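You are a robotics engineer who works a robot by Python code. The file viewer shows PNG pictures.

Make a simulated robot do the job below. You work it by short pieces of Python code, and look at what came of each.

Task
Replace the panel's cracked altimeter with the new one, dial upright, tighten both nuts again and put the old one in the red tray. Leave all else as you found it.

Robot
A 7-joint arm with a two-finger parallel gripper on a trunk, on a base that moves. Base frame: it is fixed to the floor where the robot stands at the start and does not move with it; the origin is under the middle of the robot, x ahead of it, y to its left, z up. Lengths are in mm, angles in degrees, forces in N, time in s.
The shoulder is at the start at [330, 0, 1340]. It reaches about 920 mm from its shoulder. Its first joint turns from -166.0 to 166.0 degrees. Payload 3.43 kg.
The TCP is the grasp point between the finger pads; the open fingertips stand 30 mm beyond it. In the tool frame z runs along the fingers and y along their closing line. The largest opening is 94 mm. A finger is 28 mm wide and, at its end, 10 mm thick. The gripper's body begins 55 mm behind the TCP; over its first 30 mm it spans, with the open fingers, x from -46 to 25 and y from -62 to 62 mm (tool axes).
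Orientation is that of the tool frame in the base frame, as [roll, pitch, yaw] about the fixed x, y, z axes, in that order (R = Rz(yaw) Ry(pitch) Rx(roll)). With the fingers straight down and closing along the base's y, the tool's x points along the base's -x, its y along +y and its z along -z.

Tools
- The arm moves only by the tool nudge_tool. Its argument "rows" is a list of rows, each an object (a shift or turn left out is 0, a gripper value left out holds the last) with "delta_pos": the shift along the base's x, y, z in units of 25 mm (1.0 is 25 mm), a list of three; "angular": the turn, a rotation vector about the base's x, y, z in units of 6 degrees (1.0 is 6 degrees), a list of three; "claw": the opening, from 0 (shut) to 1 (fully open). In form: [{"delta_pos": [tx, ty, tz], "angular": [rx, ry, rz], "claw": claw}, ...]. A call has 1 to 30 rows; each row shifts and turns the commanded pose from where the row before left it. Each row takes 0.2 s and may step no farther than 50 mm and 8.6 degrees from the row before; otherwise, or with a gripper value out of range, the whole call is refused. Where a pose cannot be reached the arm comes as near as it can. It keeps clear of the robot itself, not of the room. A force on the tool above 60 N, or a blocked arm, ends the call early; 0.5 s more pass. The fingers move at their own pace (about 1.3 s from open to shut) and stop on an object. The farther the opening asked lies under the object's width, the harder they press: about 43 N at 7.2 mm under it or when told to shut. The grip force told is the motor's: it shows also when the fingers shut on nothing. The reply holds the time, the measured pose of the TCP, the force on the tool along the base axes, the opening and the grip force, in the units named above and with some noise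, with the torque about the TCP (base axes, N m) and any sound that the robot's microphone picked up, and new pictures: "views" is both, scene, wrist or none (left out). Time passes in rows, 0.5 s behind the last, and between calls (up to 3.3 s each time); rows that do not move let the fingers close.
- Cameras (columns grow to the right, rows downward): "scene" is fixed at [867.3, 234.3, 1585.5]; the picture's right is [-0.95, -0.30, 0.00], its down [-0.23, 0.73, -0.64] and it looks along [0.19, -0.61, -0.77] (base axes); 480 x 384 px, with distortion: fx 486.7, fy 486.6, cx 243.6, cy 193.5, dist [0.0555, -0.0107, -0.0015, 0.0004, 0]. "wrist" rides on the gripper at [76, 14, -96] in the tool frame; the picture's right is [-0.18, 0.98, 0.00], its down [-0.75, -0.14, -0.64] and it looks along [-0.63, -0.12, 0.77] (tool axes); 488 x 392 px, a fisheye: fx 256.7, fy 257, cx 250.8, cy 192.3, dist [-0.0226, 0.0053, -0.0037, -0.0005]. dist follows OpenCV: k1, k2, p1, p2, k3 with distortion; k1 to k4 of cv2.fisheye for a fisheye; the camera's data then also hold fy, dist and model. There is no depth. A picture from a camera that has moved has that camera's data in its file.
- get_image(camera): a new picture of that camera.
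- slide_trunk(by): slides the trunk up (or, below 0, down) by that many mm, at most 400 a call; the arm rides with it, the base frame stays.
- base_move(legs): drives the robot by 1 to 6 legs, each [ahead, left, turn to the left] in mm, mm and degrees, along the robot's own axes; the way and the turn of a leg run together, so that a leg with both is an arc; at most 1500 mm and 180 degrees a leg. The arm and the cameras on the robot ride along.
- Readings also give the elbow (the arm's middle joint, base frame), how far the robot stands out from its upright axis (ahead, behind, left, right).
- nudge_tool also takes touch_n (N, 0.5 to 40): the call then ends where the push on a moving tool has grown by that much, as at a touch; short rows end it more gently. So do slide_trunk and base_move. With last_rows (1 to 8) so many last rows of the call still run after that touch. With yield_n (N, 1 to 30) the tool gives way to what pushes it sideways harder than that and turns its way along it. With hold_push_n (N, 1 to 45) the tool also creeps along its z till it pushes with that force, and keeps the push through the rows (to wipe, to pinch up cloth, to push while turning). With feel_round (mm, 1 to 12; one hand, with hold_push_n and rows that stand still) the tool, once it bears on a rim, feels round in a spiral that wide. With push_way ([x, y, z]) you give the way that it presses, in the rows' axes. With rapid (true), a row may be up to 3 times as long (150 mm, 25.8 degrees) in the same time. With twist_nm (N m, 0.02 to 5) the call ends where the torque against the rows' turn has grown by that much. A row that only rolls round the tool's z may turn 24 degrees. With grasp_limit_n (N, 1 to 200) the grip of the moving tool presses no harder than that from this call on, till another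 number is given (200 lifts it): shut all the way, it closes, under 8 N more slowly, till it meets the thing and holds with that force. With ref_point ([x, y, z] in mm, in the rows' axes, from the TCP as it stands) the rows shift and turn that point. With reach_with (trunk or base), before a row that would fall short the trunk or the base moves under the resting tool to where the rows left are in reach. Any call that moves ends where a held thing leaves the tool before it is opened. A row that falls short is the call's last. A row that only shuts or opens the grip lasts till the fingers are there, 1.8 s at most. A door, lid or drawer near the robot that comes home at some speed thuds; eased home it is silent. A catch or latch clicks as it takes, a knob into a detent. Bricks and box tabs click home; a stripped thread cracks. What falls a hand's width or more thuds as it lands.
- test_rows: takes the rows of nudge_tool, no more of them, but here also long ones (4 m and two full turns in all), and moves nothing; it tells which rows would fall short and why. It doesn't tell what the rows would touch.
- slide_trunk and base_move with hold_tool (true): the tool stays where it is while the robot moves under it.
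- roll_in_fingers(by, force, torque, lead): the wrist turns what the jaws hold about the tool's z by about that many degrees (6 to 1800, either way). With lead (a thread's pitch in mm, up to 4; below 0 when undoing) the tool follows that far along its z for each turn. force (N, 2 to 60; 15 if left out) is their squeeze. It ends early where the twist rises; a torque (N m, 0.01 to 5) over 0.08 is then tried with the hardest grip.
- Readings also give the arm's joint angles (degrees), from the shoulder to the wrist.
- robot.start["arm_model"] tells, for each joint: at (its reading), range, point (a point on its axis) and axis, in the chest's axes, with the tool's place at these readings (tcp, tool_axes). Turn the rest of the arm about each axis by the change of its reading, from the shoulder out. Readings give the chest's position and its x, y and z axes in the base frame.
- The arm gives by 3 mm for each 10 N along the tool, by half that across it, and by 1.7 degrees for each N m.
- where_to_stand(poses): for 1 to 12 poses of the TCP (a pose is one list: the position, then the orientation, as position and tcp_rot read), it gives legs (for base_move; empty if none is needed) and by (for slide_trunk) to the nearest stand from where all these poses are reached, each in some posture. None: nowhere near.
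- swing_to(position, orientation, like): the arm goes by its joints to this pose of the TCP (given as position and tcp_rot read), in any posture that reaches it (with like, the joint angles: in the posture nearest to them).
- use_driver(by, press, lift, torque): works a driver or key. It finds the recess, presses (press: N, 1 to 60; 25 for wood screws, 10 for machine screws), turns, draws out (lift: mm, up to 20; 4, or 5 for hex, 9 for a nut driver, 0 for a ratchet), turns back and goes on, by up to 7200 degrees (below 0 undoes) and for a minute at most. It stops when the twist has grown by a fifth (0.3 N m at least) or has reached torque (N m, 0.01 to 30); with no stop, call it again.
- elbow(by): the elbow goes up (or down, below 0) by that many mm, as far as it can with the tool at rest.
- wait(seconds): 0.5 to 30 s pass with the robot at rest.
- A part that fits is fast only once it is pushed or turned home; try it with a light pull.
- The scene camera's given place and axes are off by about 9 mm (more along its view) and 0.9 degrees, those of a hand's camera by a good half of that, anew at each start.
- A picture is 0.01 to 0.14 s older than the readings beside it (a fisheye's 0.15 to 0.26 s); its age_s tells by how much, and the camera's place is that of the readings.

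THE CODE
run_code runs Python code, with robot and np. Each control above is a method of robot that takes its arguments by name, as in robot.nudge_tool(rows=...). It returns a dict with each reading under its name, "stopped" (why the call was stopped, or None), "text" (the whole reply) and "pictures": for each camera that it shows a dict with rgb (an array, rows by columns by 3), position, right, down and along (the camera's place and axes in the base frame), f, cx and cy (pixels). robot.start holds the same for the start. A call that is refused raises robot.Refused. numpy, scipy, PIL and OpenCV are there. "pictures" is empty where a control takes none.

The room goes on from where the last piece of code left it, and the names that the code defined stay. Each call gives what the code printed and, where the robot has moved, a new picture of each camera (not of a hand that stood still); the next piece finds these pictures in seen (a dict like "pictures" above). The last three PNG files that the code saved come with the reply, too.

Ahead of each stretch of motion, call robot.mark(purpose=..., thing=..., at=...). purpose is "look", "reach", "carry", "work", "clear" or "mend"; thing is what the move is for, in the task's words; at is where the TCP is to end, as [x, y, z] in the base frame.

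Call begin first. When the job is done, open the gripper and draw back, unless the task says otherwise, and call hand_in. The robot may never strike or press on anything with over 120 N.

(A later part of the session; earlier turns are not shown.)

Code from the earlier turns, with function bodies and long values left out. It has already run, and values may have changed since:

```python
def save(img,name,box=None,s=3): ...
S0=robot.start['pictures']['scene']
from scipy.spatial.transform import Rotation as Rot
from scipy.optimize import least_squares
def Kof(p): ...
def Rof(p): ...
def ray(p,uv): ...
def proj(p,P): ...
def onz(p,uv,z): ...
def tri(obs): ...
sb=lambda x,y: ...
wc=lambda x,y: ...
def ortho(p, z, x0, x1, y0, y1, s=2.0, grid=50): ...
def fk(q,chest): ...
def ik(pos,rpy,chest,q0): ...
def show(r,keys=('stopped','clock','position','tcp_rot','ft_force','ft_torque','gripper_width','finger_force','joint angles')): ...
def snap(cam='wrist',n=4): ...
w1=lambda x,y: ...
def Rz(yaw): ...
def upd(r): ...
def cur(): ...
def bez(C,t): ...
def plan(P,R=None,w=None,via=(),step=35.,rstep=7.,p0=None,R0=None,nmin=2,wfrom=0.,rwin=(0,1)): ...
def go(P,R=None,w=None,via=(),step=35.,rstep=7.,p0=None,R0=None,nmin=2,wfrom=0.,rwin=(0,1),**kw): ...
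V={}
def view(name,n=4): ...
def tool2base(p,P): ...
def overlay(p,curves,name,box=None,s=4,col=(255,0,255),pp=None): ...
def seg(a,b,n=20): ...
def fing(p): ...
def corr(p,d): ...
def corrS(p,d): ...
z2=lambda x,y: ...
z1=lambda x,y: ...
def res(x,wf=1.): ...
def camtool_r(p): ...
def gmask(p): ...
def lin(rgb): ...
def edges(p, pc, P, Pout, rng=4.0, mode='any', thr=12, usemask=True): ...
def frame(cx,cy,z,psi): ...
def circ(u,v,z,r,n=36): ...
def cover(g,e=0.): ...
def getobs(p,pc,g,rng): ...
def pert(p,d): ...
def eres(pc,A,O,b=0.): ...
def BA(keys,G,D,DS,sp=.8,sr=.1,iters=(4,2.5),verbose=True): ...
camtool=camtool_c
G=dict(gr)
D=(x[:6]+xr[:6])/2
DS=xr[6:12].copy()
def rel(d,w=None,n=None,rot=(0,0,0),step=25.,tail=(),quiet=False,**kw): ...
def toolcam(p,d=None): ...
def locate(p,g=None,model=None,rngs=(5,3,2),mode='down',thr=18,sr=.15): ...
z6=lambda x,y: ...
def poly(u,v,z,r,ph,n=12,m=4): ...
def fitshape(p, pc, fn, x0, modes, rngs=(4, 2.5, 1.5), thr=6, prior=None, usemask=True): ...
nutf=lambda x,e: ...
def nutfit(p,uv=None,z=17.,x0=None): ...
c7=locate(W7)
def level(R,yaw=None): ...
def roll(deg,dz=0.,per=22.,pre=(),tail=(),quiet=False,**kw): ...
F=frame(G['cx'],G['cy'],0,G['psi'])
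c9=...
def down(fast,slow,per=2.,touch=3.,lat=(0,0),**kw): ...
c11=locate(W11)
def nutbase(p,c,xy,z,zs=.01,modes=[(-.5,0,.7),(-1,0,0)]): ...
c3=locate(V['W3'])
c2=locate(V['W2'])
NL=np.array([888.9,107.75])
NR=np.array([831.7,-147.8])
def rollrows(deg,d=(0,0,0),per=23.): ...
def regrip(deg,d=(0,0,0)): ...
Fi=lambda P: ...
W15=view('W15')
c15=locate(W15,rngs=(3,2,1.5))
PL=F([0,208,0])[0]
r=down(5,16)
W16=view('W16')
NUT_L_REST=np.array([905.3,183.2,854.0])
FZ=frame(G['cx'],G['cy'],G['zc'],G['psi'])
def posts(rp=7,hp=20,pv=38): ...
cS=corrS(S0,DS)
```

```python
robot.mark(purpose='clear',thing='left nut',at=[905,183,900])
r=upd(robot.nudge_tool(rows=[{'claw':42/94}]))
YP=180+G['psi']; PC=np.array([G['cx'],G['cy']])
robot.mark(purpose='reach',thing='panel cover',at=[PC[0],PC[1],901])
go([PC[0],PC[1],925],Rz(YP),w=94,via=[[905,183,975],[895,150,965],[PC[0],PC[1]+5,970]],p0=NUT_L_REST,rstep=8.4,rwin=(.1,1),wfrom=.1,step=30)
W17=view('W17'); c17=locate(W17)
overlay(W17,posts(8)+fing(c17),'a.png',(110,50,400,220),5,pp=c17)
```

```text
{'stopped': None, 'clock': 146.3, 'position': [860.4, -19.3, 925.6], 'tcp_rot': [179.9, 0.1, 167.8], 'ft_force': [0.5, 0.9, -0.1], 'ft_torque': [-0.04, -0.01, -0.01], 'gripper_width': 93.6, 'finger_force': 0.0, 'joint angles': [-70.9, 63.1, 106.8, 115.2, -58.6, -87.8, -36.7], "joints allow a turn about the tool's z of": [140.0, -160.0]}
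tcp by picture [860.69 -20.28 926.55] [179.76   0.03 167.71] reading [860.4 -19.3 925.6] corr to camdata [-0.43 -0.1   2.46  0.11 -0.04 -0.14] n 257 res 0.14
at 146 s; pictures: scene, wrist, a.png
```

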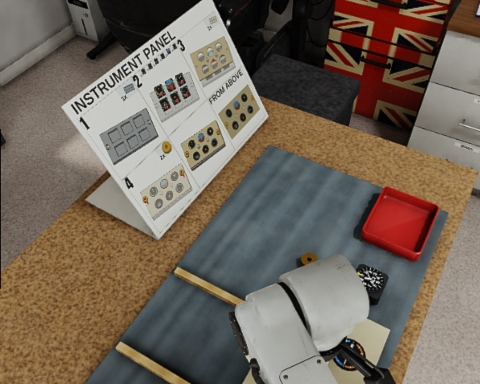

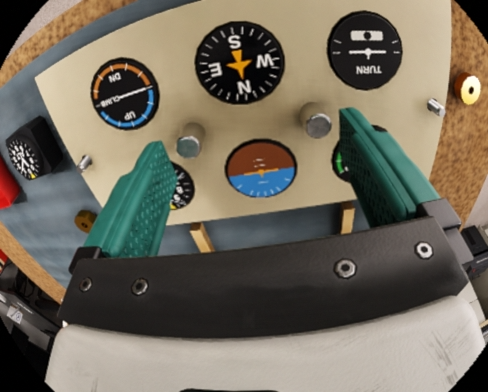

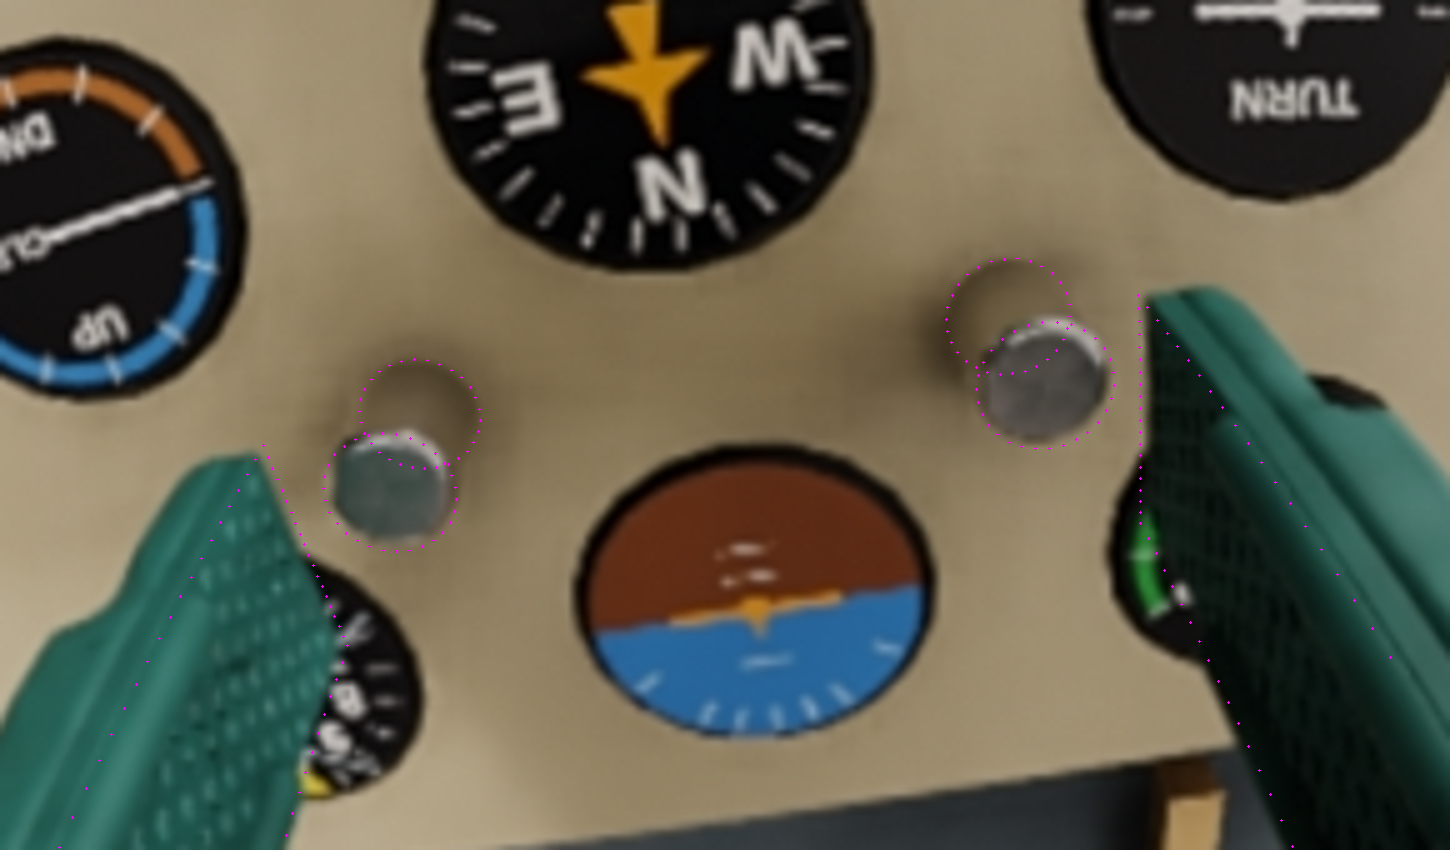

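```python
d=np.r_[PC,901.2]-c17['tcp']; lv=level(c17['R'],YP)
rows=[dict(delta_pos=[d[0]/25,d[1]/25,-3/25],angular=(lv/6*.8).tolist())]+[dict(delta_pos=[0,0,(d[2]+3)/6/25])]*6
r=upd(robot.nudge_tool(rows=rows+[{},{}],touch_n=5)); show(r)
W18=view('W18'); c18=locate(W18)
if not r['stopped']:
    r=upd(robot.nudge_tool(rows=[{'claw':0},{},{},{}])); show(r)
    W19=view('W19'); c19=locate(W19); save(W19['rgb'],'a.png',None,3)
```

```text
{'stopped': None, 'clock': 148.3, 'position': [858.9, -19.6, 899.8], 'tcp_rot': [-179.8, 0.4, 167.4], 'ft_force': [0.5, 0.0, 0.5], 'mean force': [0.04, -0.36, -0.07], 'ft_torque': [0.01, -0.06, 0.03], 'gripper_width': 93.6, 'finger_force': 0.1, 'joint angles': [-71.8, 61.4, 109.2, 112.9, -56.3, -85.0, -34.7], "joints allow a turn about the tool's z of": [150.0, -170.0]}
tcp by picture [859.43 -19.65 900.95] [-179.77    0.29  167.25] reading [858.9 -19.6 899.8] corr to camdata [ 0.5  -1.07  1.09  0.04  0.   -0.  ] n 244 res 0.15
{'stopped': None, 'clock': 149.7, 'position': [860.2, -19.2, 900.2], 'tcp_rot': [-179.8, 0.4, 167.3], 'ft_force': [-0.3, -0.7, 1.7], 'mean force': [-0.41, -0.38, 0.92], 'ft_torque': [0.01, -0.02, 0.02], 'gripper_width': 90.9, 'finger_force': 43.1, 'joint angles': [-71.8, 61.4, 109.1, 112.9, -56.4, -85.1, -34.7], "joints allow a turn about the tool's z of": [150.0, -170.0]}
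tcp by picture [859.75 -19.74 901.65] [-179.75    0.28  167.24] reading [860.2 -19.2 900.2] corr to camdata [ 0.16 -0.17  1.24  0.06  0.04 -0.07] n 250 res 0.14
at 150 s; pictures: scene, wrist, a.png
```

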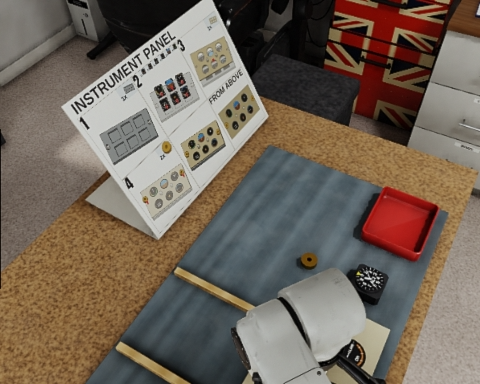

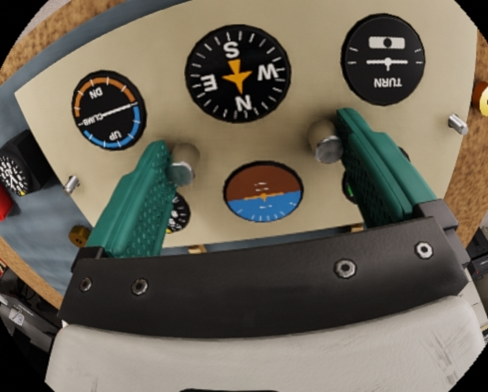

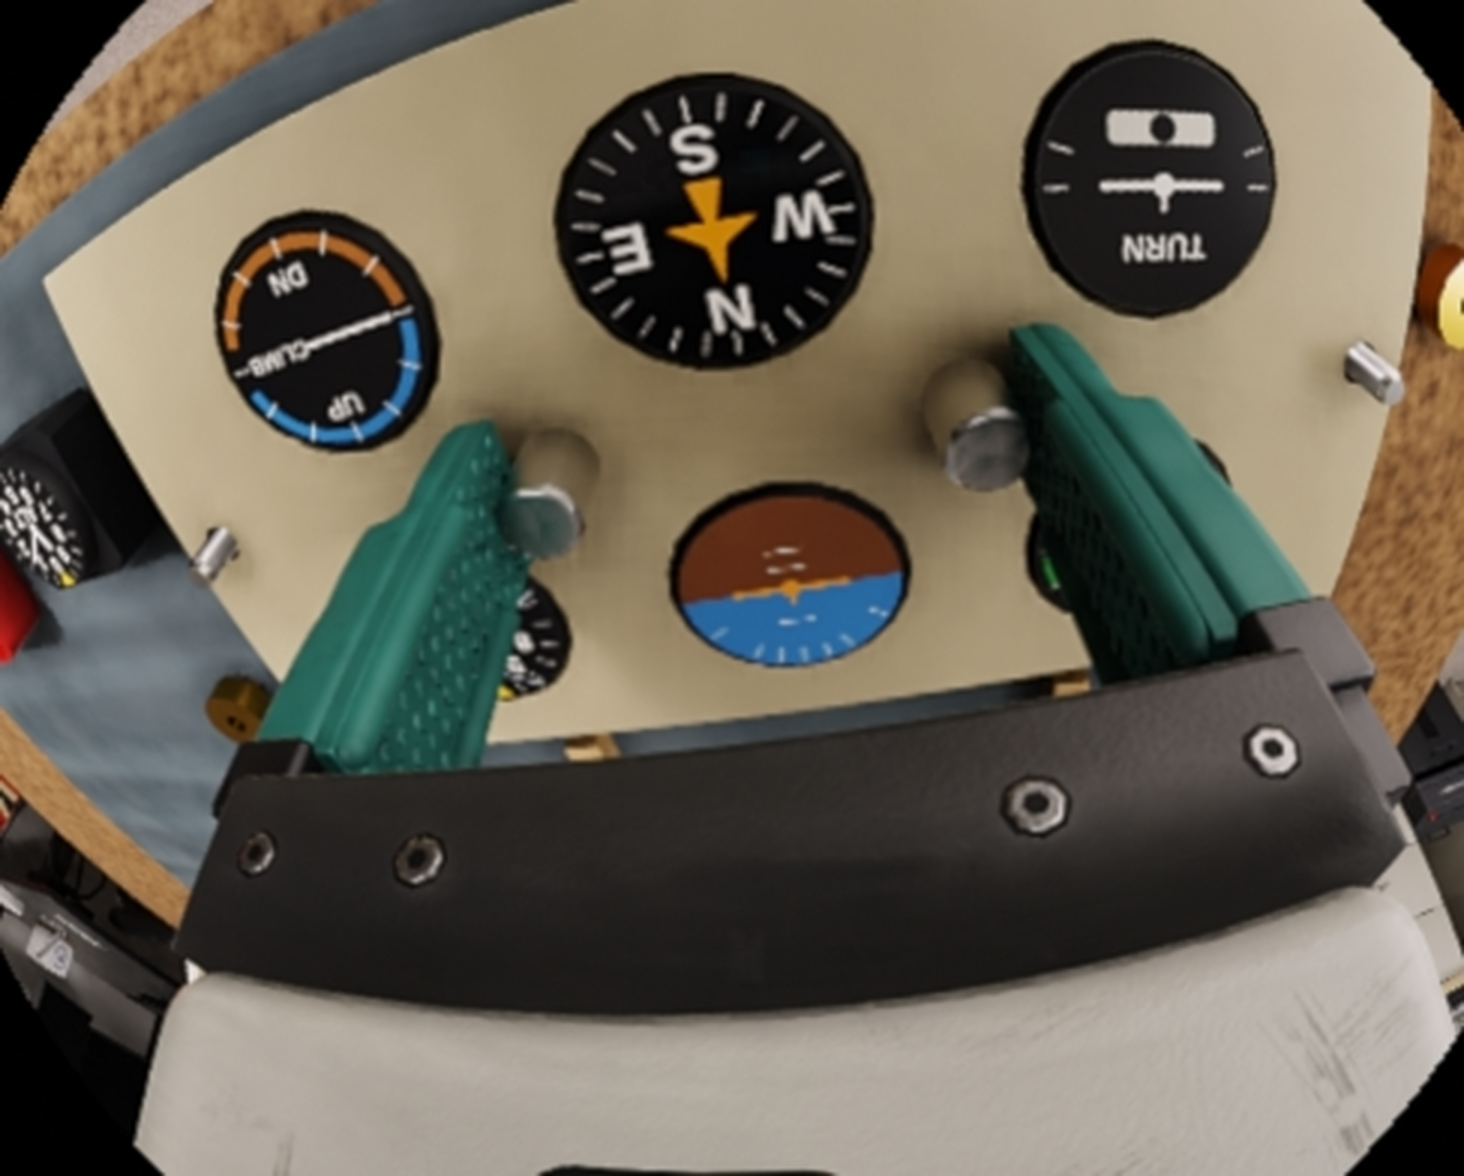

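```python
PB=F([203,0,0])[0]; print(PB)
robot.mark(purpose='carry',thing='panel cover',at=[PB[0],PB[1],876])
r=upd(robot.nudge_tool(rows=[dict(delta_pos=[0,0,k/25]) for k in (2,3,4,5,5,5,4)]+[{},{}],touch_n=14)); show(r)
W20=view('W20'); save(W20['rgb'],'a.png',None,3)
print(tri([(c9,wc(1334,458)),(c9,wc(1334,458)),(cS,(257,317))]))
```

```text
[1058.3  -64.     0. ]
{'stopped': None, 'clock': 151.7, 'position': [860.6, -19.4, 927.8], 'tcp_rot': [-179.8, 0.4, 167.3], 'ft_force': [-0.4, 0.3, -2.2], 'mean force': [0.08, -0.06, -1.98], 'ft_torque': [-0.01, 0.01, -0.01], 'gripper_width': 90.9, 'finger_force': 42.7, 'joint angles': [-71.6, 63.0, 106.5, 115.5, -58.8, -87.7, -35.7], "joints allow a turn about the tool's z of": [140.0, -160.0]}
(array([ 961.3, -118.1,  839. ]), [array([ 0.4, -1.8]), array([ 0.4, -1.8]), array([-1. , -1.4])])
at 152 s; pictures: scene, wrist, a.png
```

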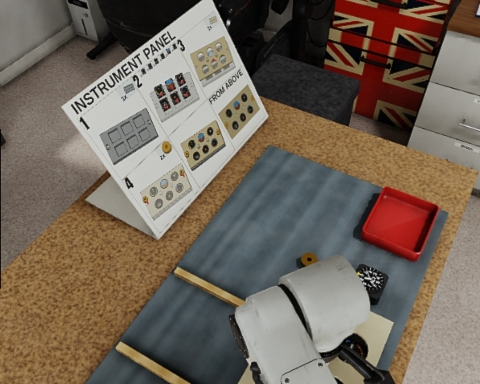

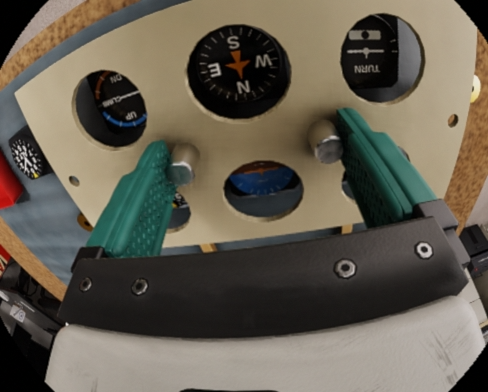

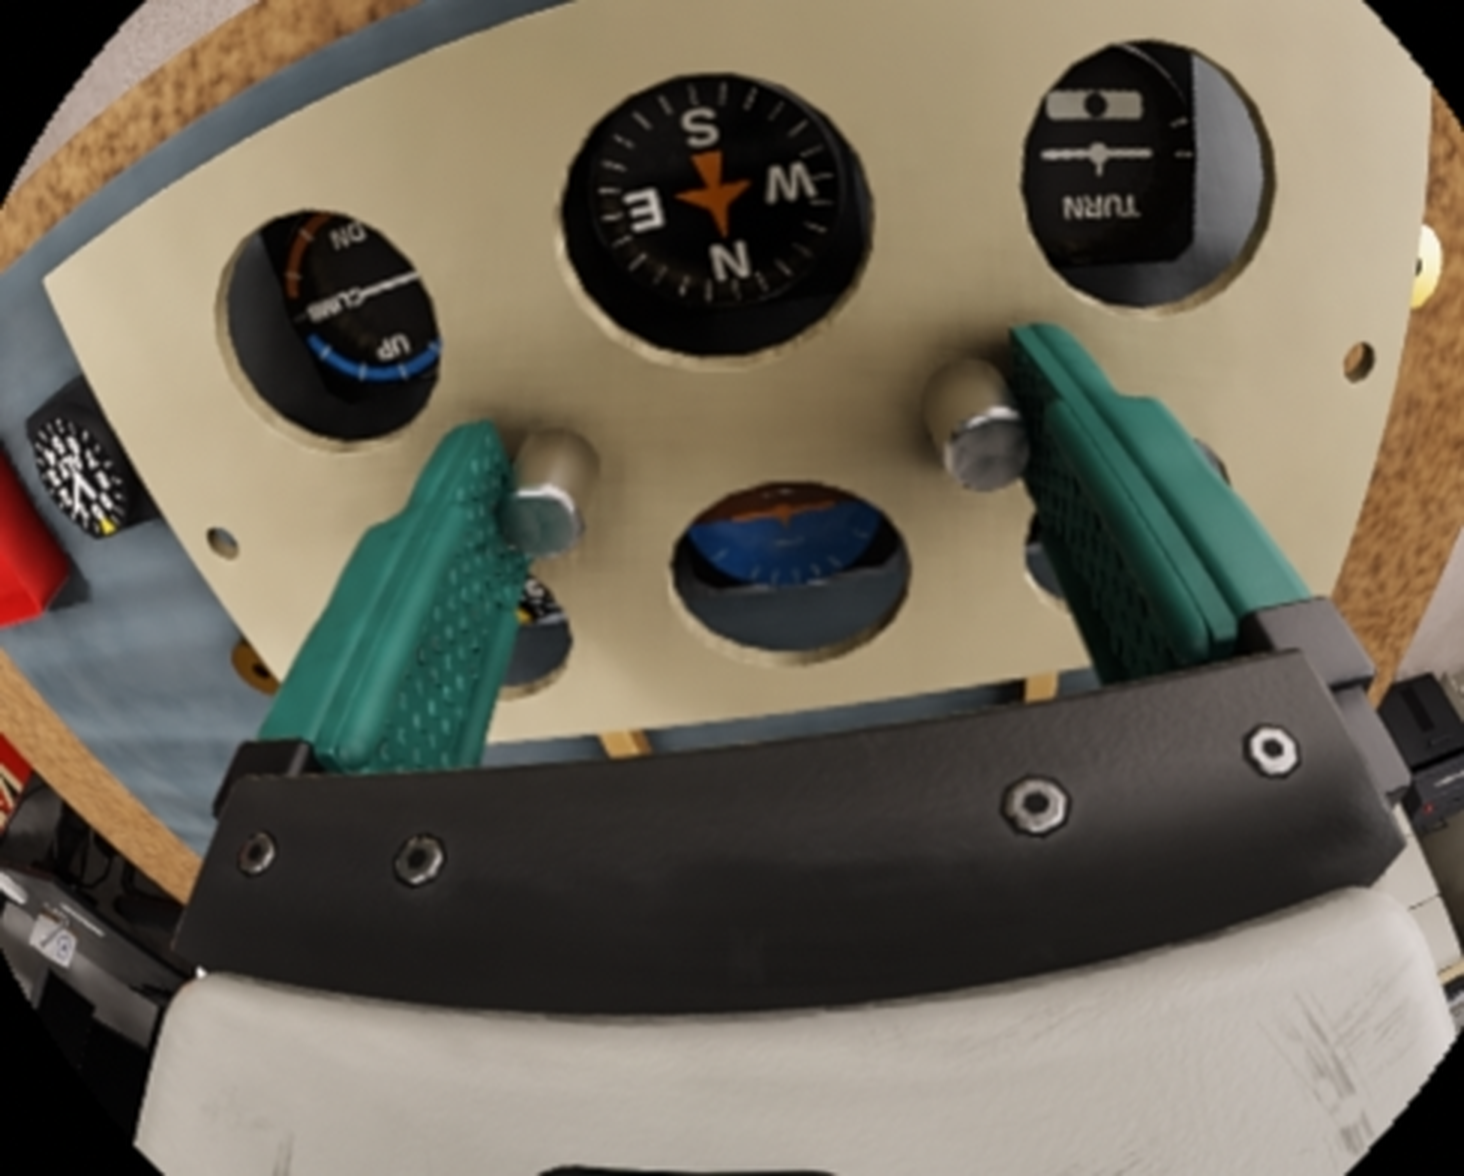

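```python
p0=c19['tcp']+[0,0,28]; sh=np.r_[PB[:2]-PC,0]
pe=p0+sh; pe[2]=888
via=[p0+sh*.1+[0,0,25],p0+sh*.95+[0,0,15],p0+sh+[0,0,15]]
B=bez([p0,*via,pe],np.linspace(0,1,11)); print(np.c_[Fi(B)[:,0],B[:,2]].T)
go(pe,None,via=via,p0=p0,step=25)
r=down(4,18,touch=4)
W21=view('W21'); print(camtool(W21)[0]); save(W21['rgb'],'a.png',None,3)
```

```text
[[ -0.4  15.6  43.   75.9 109.6 140.4 165.8 184.4 196.  201.4 202.6]
 [929.6 937.7 942.5 944.7 944.7 942.7 938.5 931.7 921.7 907.5 888. ]]
{'stopped': None, 'clock': 155.1, 'position': [1057.1, -63.5, 887.4], 'tcp_rot': [-179.8, 0.4, 167.3], 'ft_force': [0.9, 0.1, -1.9], 'ft_torque': [0.0, 0.01, -0.01], 'gripper_width': 90.9, 'finger_force': 42.8, 'joint angles': [-40.5, 61.3, 90.3, 70.1, -63.0, -80.0, -19.2], "joints allow a turn about the tool's z of": [190.0, -180.0]}
{'stopped': "stopped in row 6: the force on the tool changed by as much as was asked; the commanded pose now lies on the row's line, as far along as the tool got", 'clock': 156.7, 'position': [1057.2, -63.4, 878.1], 'tcp_rot': [-179.8, 0.4, 167.4], 'ft_force': [0.1, 0.6, -1.0], 'ft_torque': [-0.12, 0.12, -0.05], 'gripper_width': 90.9, 'finger_force': 42.4, 'joint angles': [-40.3, 60.6, 90.3, 69.1, -62.5, -79.4, -18.7], "joints allow a turn about the tool's z of": [190.0, -170.0], 'stopped in row 6': "the force on the tool changed by as much as was asked; the commanded pose now lies on the row's line, as far along as the tool got"}
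[1058.1  -63.7  878.3]
at 157 s; pictures: scene, wrist, a.png
```

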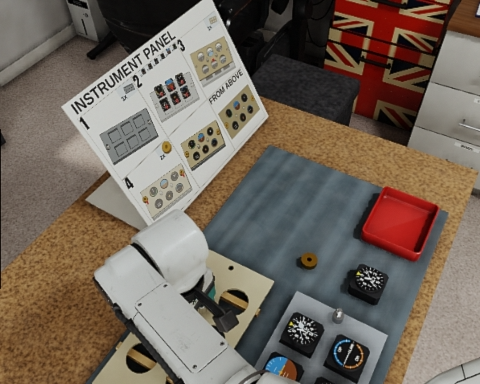

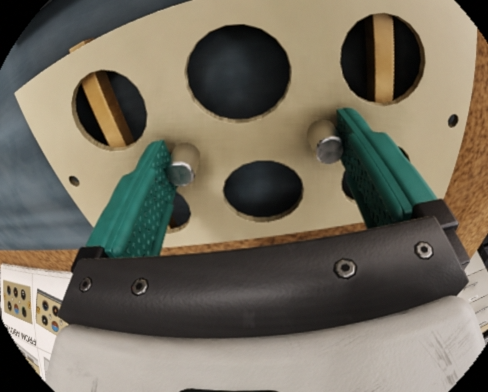

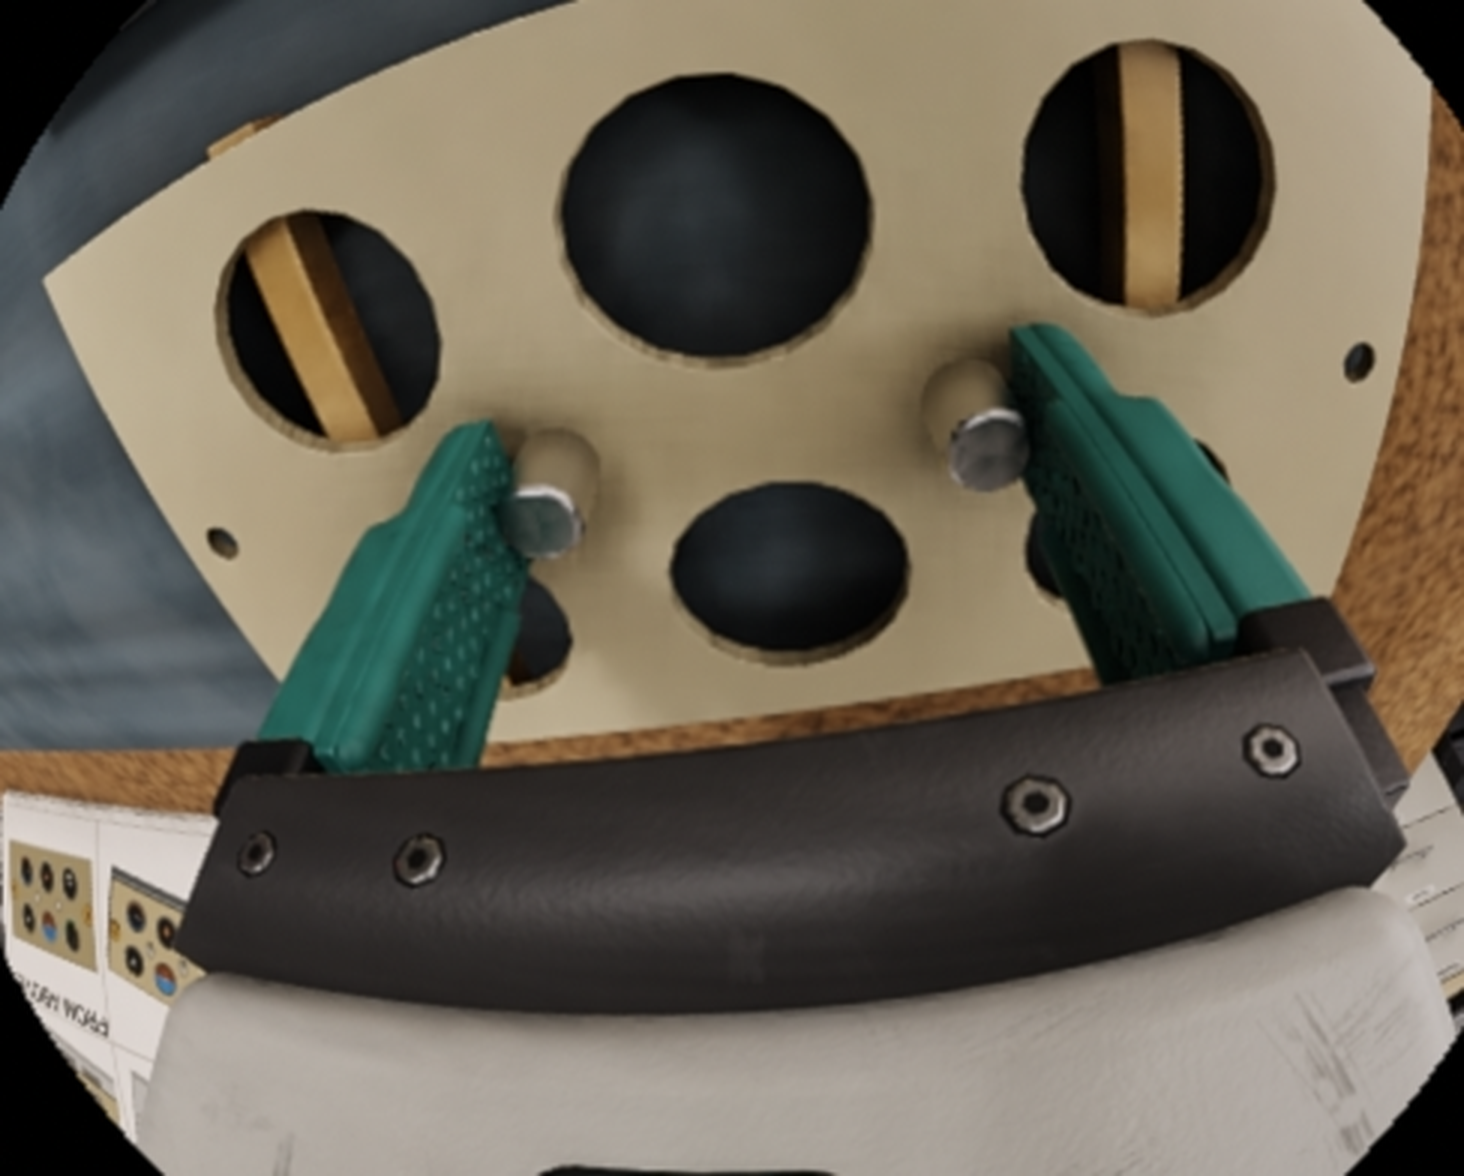

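```python
COVER_REST=np.array([pe[0],pe[1],879.0]); print(COVER_REST)
S1=snap('scene',6)
def octa(a,c,z,m=8):
    Vx=np.array([[a,-(a-c)],[a,a-c],[a-c,a],[-(a-c),a],[-a,a-c],[-a,-(a-c)],[-(a-c),-a],[a-c,-a],[a,-(a-c)]],float)
    return np.concatenate([seg([*Vx[i],z],[*Vx[i+1],z],m if i%2==0 else 2) for i in range(8)])
def inst(x,y,zt,psi,a=28,c=5,hb=4,H=33,rd=25):
    f=frame(x,y,zt,psi); return [f(circ(0,0,0,rd)),f(octa(a,c,-hb,12)),f(octa(a,c,-H,12))]
I0=inst(792.9,-230.4,861,-10)
overlay(V['W7'],I0,'a.png',(330,65,440,175),9,pp=c7)
overlay(V['W3'],I0,'b.png',(195,150,305,245),9,pp=c3)
overlay(V['W2'],I0,'c.png',(100,45,210,145),9,pp=c2)
```

```text
[1057.9  -63.8  879. ]
at 157 s; pictures: a.png, b.png, c.png
```

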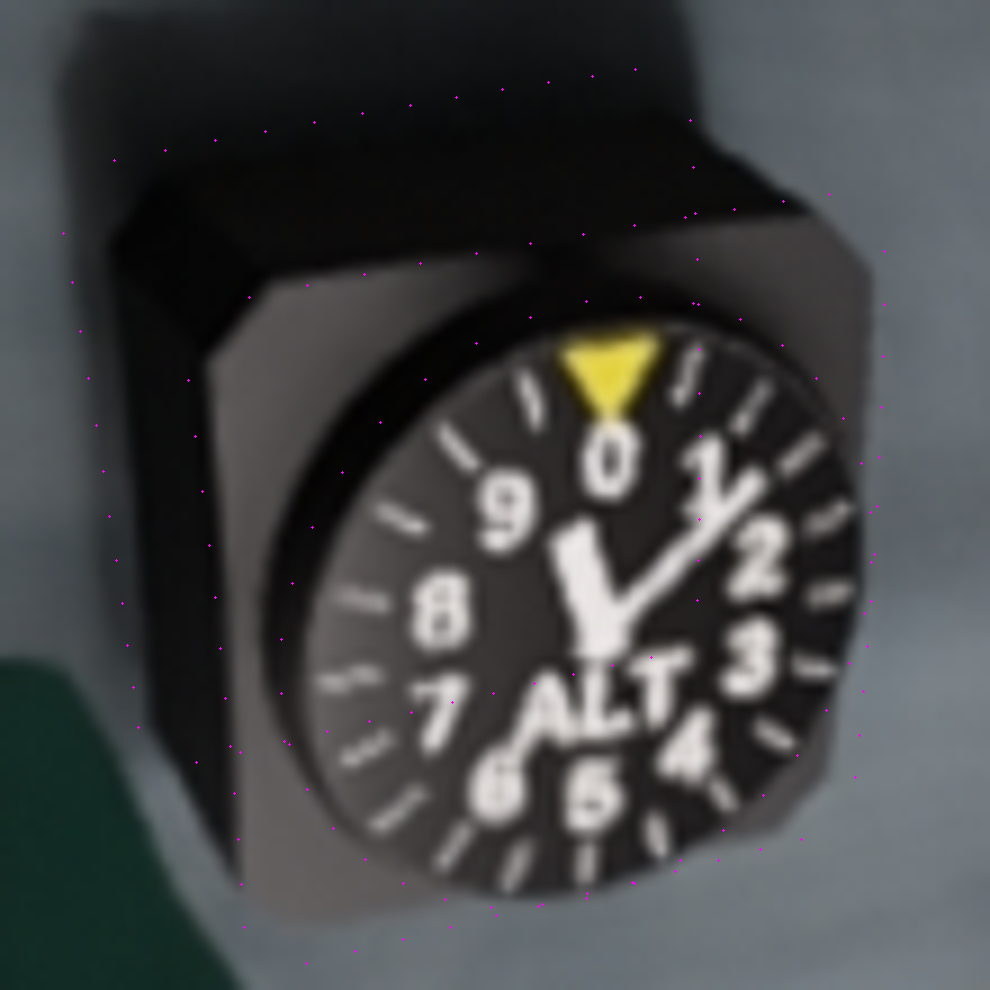

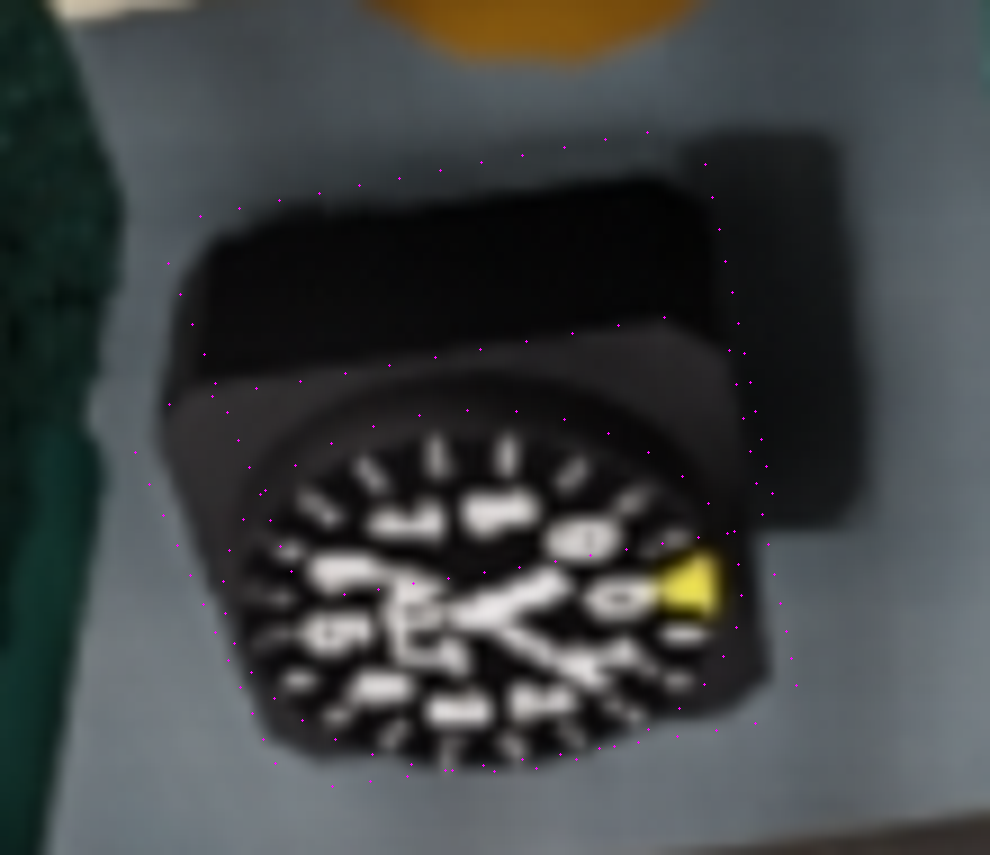

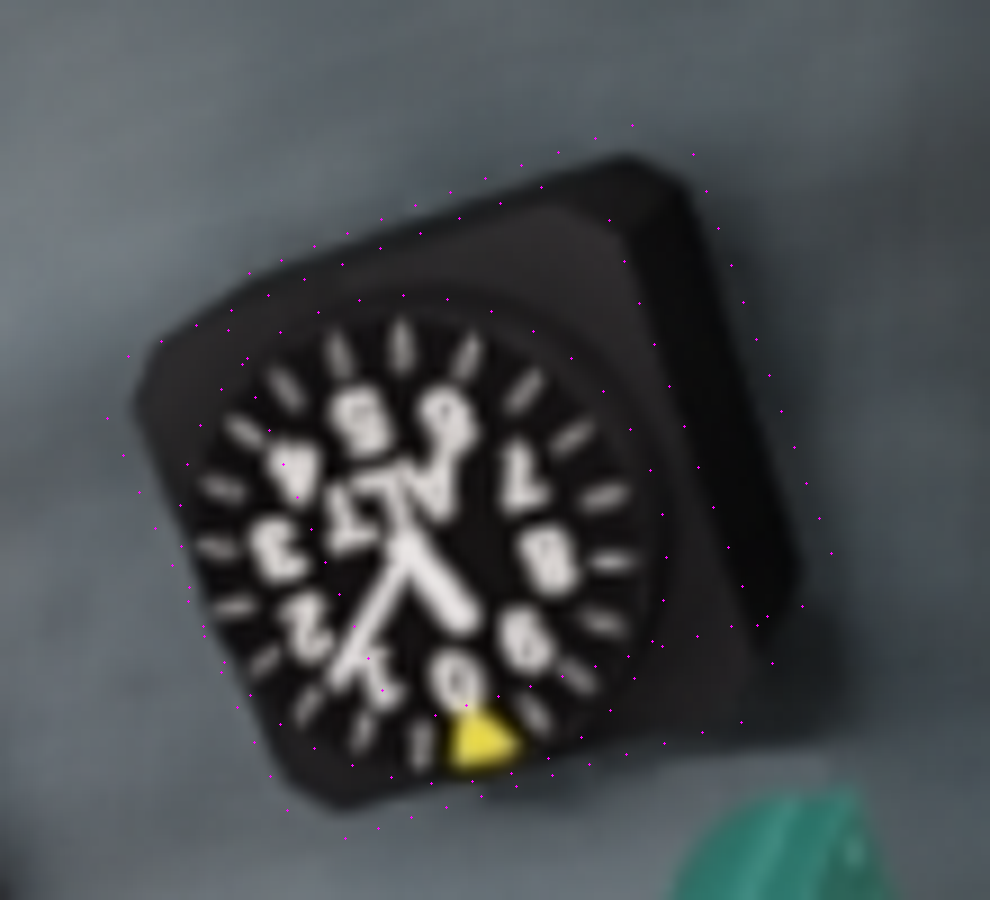

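```python
zz=lambda b,s:(lambda x,y:(b[0]+x/s-.5,b[1]+y/s-.5))
a7,a3,a2=zz((330,65),9),zz((195,150),9),zz((100,45),9)
# (su,cu,sv,cv,bottom)
OBS=[(c7,a7(275,288),(1,0,1,1,0)),(c7,a7(208,358),(1,1,1,0,0)),(c7,a7(810,215),(1,0,-1,1,0)),(c7,a7(872,272),(1,1,-1,0,0)),(c7,a7(242,885),(-1,1,1,0,0)),(c7,a7(828,775),(-1,1,-1,0,0)),(c7,a7(780,832),(-1,0,-1,1,0)),(c7,a7(110,238),(1,1,1,0,1)),(c7,a7(158,722),(-1,1,1,0,1)),
(c3,a3(665,322),(1,1,1,0,0)),(c3,a3(195,385),(-1,1,1,0,0)),(c3,a3(725,352),(1,0,1,1,0)),(c3,a3(772,682),(1,0,-1,1,0)),(c3,a3(272,742),(-1,0,-1,1,0)),(c3,a3(655,175),(1,1,1,0,1)),
(c2,a2(550,203),(-1,0,1,1,0)),(c2,a2(622,238),(-1,1,1,0,0)),(c2,a2(152,345),(-1,0,-1,1,0)),(c2,a2(133,405),(-1,1,-1,0,0)),(c2,a2(338,815),(1,0,-1,1,0)),(c2,a2(288,785),(1,1,-1,0,0)),(c2,a2(628,153),(-1,0,1,1,1)),(c2,a2(688,185),(-1,1,1,0,1)),(c2,a2(805,565),(1,1,1,0,1))]
def f(x):
    fr=frame(*x[:4]); a,c,h,hb=x[4:]
    o=[proj(cc,fr([su*(a-cu*c),sv*(a-cv*c),-b*h]))[0]-uv for cc,uv,(su,cu,sv,cv,b) in OBS]
    o+=[proj(cc,fr([0,0,hb]))[0]-uv for cc,uv in((c7,a7(603,630)),(c3,a3(482,610)),(c2,a2(408,555)))]
    return np.ravel(o)
s=least_squares(f,[793,-230,856,-10,27,5,20,5]); XN=s.x
with np.printoptions(precision=2): print(XN,np.abs(s.fun).mean())
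PO_=F([38,-76,0])[0]; print(PO_)
overlay(S1,inst(PO_[0],PO_[1],870,G['psi'],XN[4],XN[5],5,25,24),'a.png',(250,270,400,384),8,pp=cS)
```

```text
[ 792.81 -230.62  855.15  -12.42   26.77    4.83   23.76    6.78] 0.31481680017369745
[ 880.7 -102.3    0. ]
at 157 s; pictures: a.png
```

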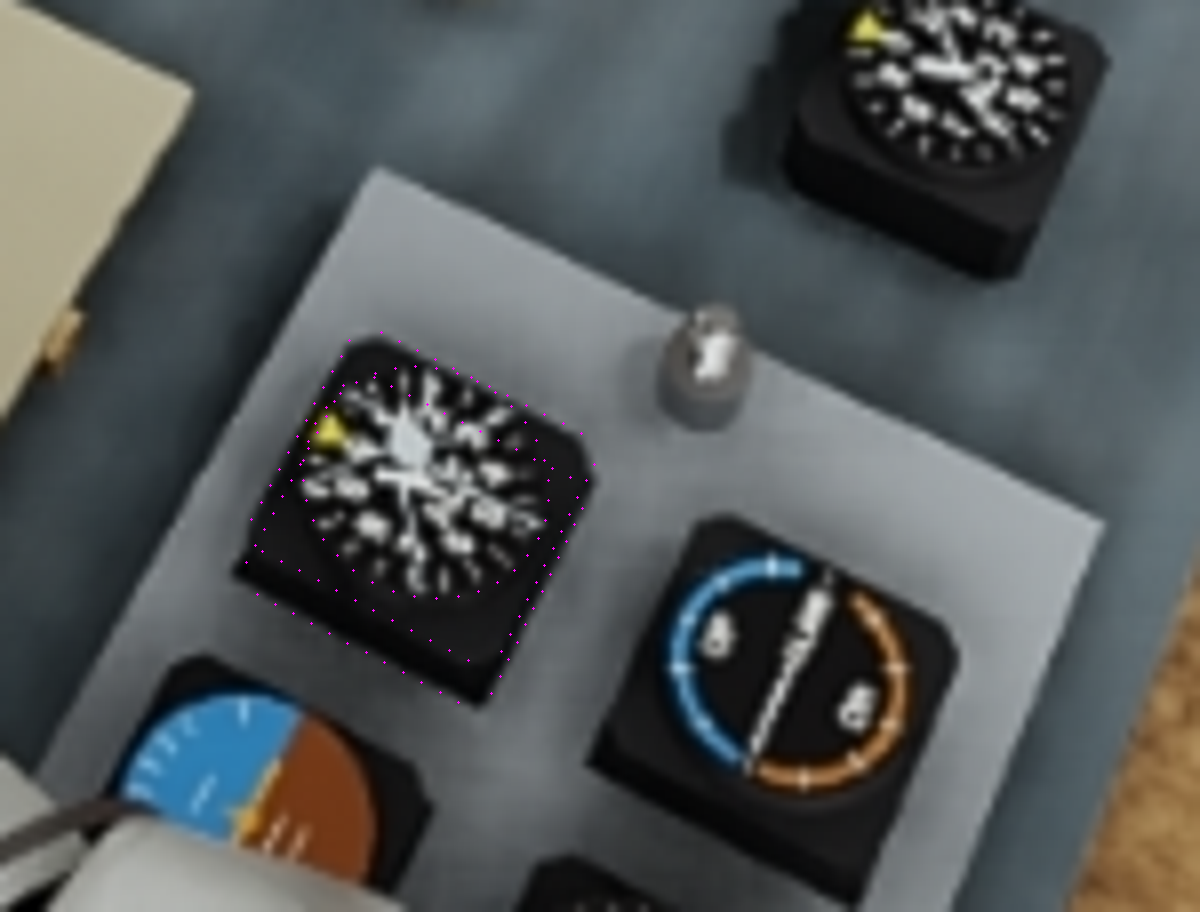

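```python
robot.mark(purpose='clear',thing='panel cover',at=[1058,-64,905])
r=upd(robot.nudge_tool(rows=[{'delta_pos':[0,0,-.5/25]},{'claw':1.0},{}])); show(r)
W22=view('W22')
robot.mark(purpose='reach',thing='cracked altimeter',at=[PO_[0],PO_[1],882])
p1=COVER_REST+[0,0,29.5]
rows=[{'delta_pos':[0,0,k/25]} for k in (5,11,14)]+plan([PO_[0],PO_[1],915],Rz(YP),w=64,via=[p1+[0,0,40],[PO_[0]+10,PO_[1],960]],p0=p1,R0=Rot.from_matrix(c19['R']),wfrom=.15,step=32)
r=upd(robot.nudge_tool(rows=rows)); show(r)
W23=view('W23'); c23=pert(corr(W23,D),np.array([0,0,1.3,0,0,0])); print(c23['tcp'])
ALL=[c for su in(-1,1) for j in(-1,0,1) for c in inst(*F([su*38,j*76,0])[0][:2],870,G['psi'],26.8,4.8,6.5,23,24)]
overlay(W23,ALL,'a.png',(90,0,450,260),4,pp=c23)
```

```text
{'stopped': None, 'clock': 157.6, 'position': [1056.8, -62.6, 878.6], 'tcp_rot': [-179.8, 0.4, 167.3], 'ft_force': [0.1, 0.7, 0.6], 'mean force': [0.19, -0.23, 0.1], 'ft_torque': [0.0, 0.0, -0.02], 'gripper_width': 93.9, 'finger_force': 0.0, 'joint angles': [-40.3, 60.5, 90.3, 69.1, -62.4, -79.3, -18.7], "joints allow a turn about the tool's z of": [190.0, -170.0]}
{'stopped': None, 'clock': 160.6, 'position': [880.4, -101.9, 914.0], 'tcp_rot': [179.9, -0.1, 168.0], 'ft_force': [1.1, 0.4, 0.1], 'ft_torque': [-0.01, 0.01, -0.02], 'gripper_width': 63.8, 'finger_force': 0.2, 'joint angles': [-56.8, 58.2, 103.0, 110.3, -55.9, -90.3, -45.0], "joints allow a turn about the tool's z of": [240.0, -150.0]}
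[ 879.7 -103.   915.3]
at 161 s; pictures: scene, wrist, a.png
```

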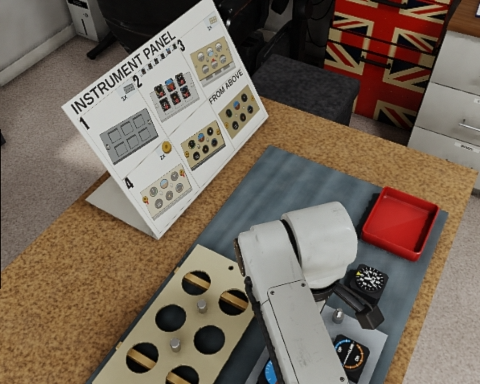

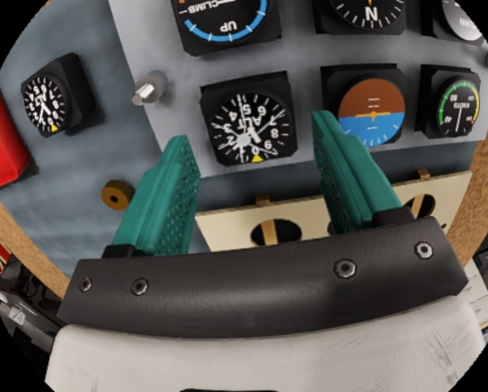

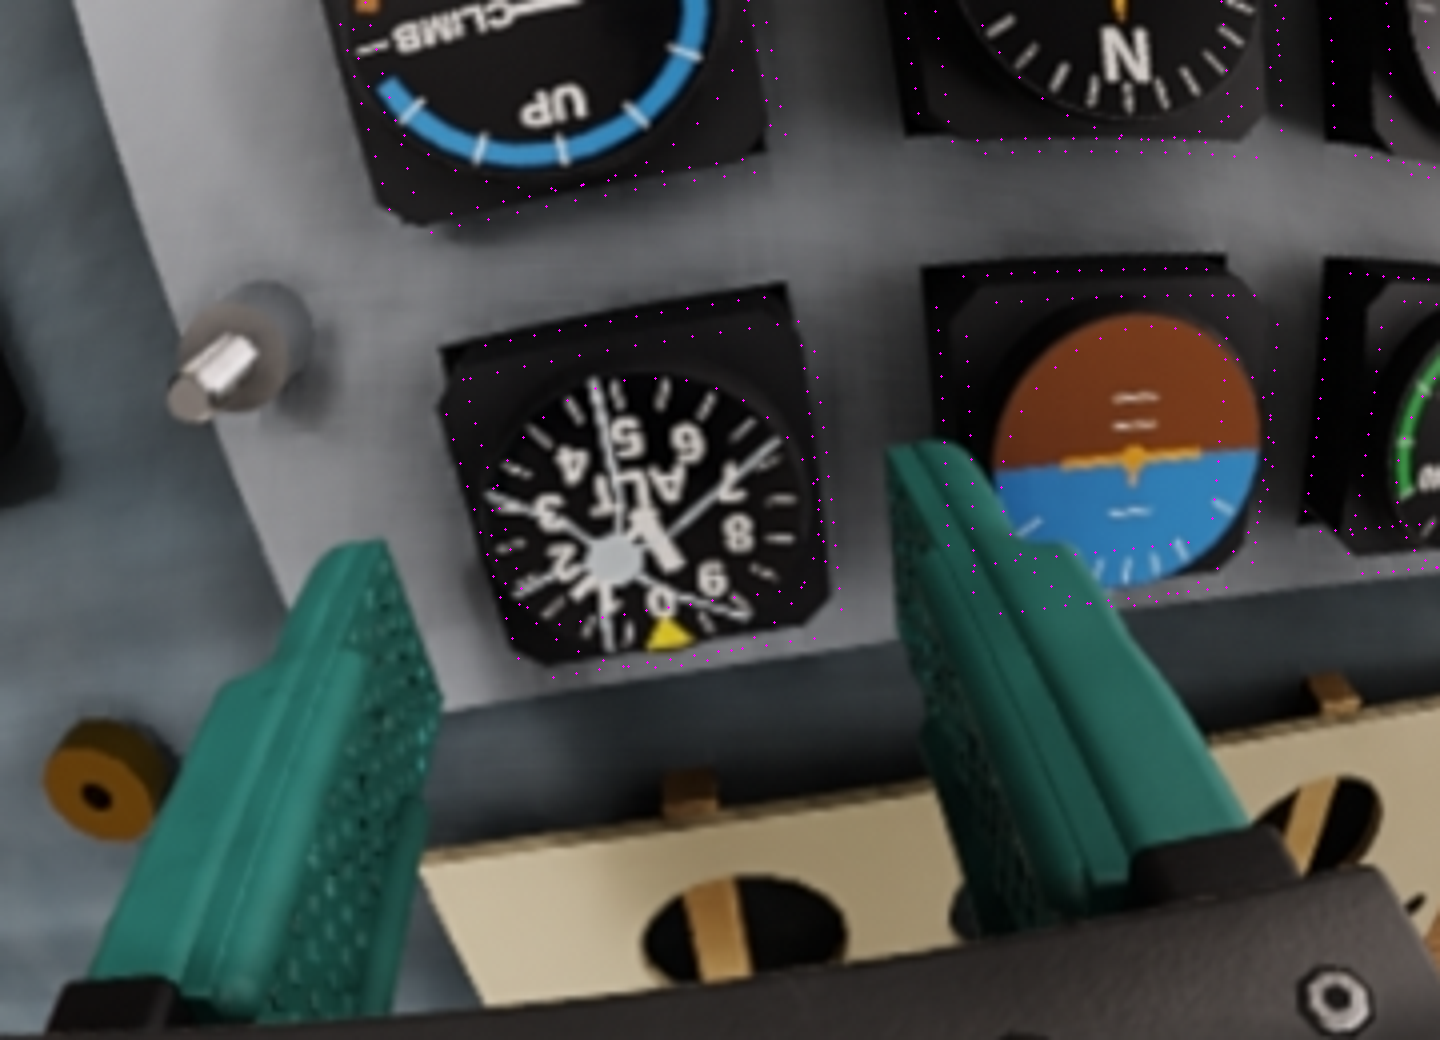

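```python
q=zz((90,0),4)
PK=[(q(440,349),(1,-1,-1,-1)),(q(788,283),(1,-1,-1,1)),(q(920,267),(1,0,-1,-1)),(q(1227,255),(1,0,-1,1)),(q(1326,257),(1,1,-1,-1)),(q(1297,525),(1,1,1,-1)),(q(905,135),(-1,0,1,-1)),(q(1323,142),(-1,1,1,-1)),(q(768,152),(-1,-1,1,1))]
a_,c_=26.9,4.9
FL=[(q(548,665),(38+a_,-76-a_+c_)),(q(513,645),(38+a_-c_,-76-a_)),(q(803,622),(38+a_,-76+a_-c_)),(q(829,592),(38+a_-c_,-76+a_)),(q(436,405),(38-a_+c_,-76-a_)),(q(418,225),(-38+a_,-76-a_+c_)),(q(378,203),(-38+a_-c_,-76-a_))]
base23=pert(corr(W23,D),np.array([.6,.5,1.1,0,0,0]))
def f(x):
    c=pert(base23,x[:6]); zb,h,zf,zs=x[6:]
    o=[proj(c,F([su*38+a*h,j*76+b*h,zb]))[0]-uv for uv,(su,j,a,b) in PK]+[proj(c,F([*L,zf]))[0]-uv for uv,L in FL]
    o+=[proj(c,[*NR,zs])[0]-q(190,400),proj(c,F([38,0,zf+6.7]))[0]-q(1133,460)]
    return np.r_[np.ravel(o)/.5,x[:3]/[1,1,.7],x[3:6]/.2]
s=least_squares(f,[0]*6+[847,28,863,883]); c23=pert(base23,s.x[:6])
with np.printoptions(precision=2): print(s.x,np.abs(s.fun).mean(),c23['tcp'],Rot.from_matrix(c23['R']).as_euler('xyz',degrees=True))
print(Fi(onz(c23,[q(75,0),q(200,370),q(280,590),q(460,712),q(890,640)],s.x[6])))
print(onz(c23,q(97,796),844))
```

```text
[  0.73   0.51   0.     0.03  -0.16  -0.48 847.4   27.39 860.68 879.01] 0.6445648083303884 [ 881.06 -101.97  915.11] [179.94   0.09 167.36]
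[[ -66.2 -144.8  847.4]
 [   3.  -144.   847.4]
 [  47.2 -145.3  847.4]
 [  81.1 -120.2  847.4]
 [  80.   -37.4  847.4]]
[[ 899.9 -248.9  844. ]]
at 161 s; pictures: none, as the robot has not moved
```

```python
ZB=847.4
d=np.r_[PO_[:2],880.5]-c23['tcp']
rows=[dict(delta_pos=[d[0]/25,d[1]/25,-4/25],claw=60.5/94)]+[dict(delta_pos=[0,0,(d[2]+4)/7/25])]*7
r=upd(robot.nudge_tool(rows=rows,touch_n=5)); show(r)
W24=view('W24')
if not r['stopped']:
    r=upd(robot.nudge_tool(rows=[{'claw':0},{},{},{}],grasp_limit_n=30)); show(r)
    W25=view('W25'); print(camtool(W25)[0]); save(W25['rgb'],'a.png',(90,0,450,260),4)
```

```text
{'stopped': None, 'clock': 162.8, 'position': [881.0, -102.9, 879.6], 'tcp_rot': [179.9, -0.1, 168.0], 'ft_force': [-0.5, -0.4, 0.0], 'ft_torque': [0.01, -0.02, 0.01], 'gripper_width': 60.7, 'finger_force': 0.1, 'joint angles': [-57.3, 55.9, 105.7, 106.6, -53.0, -87.0, -43.1], "joints allow a turn about the tool's z of": [240.0, -170.0]}
{'stopped': None, 'clock': 164.1, 'position': [879.9, -101.7, 879.9], 'tcp_rot': [179.8, -0.1, 168.0], 'ft_force': [-0.3, -0.3, -0.3], 'mean force': [0.09, 0.07, -0.14], 'ft_torque': [-0.01, -0.03, -0.04], 'gripper_width': 53.4, 'finger_force': 26.4, 'joint angles': [-57.3, 55.9, 105.8, 106.7, -52.9, -87.1, -43.1], "joints allow a turn about the tool's z of": [240.0, -170.0]}
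[ 880.6 -102.6  880.3]
at 164 s; pictures: scene, wrist, a.png
```

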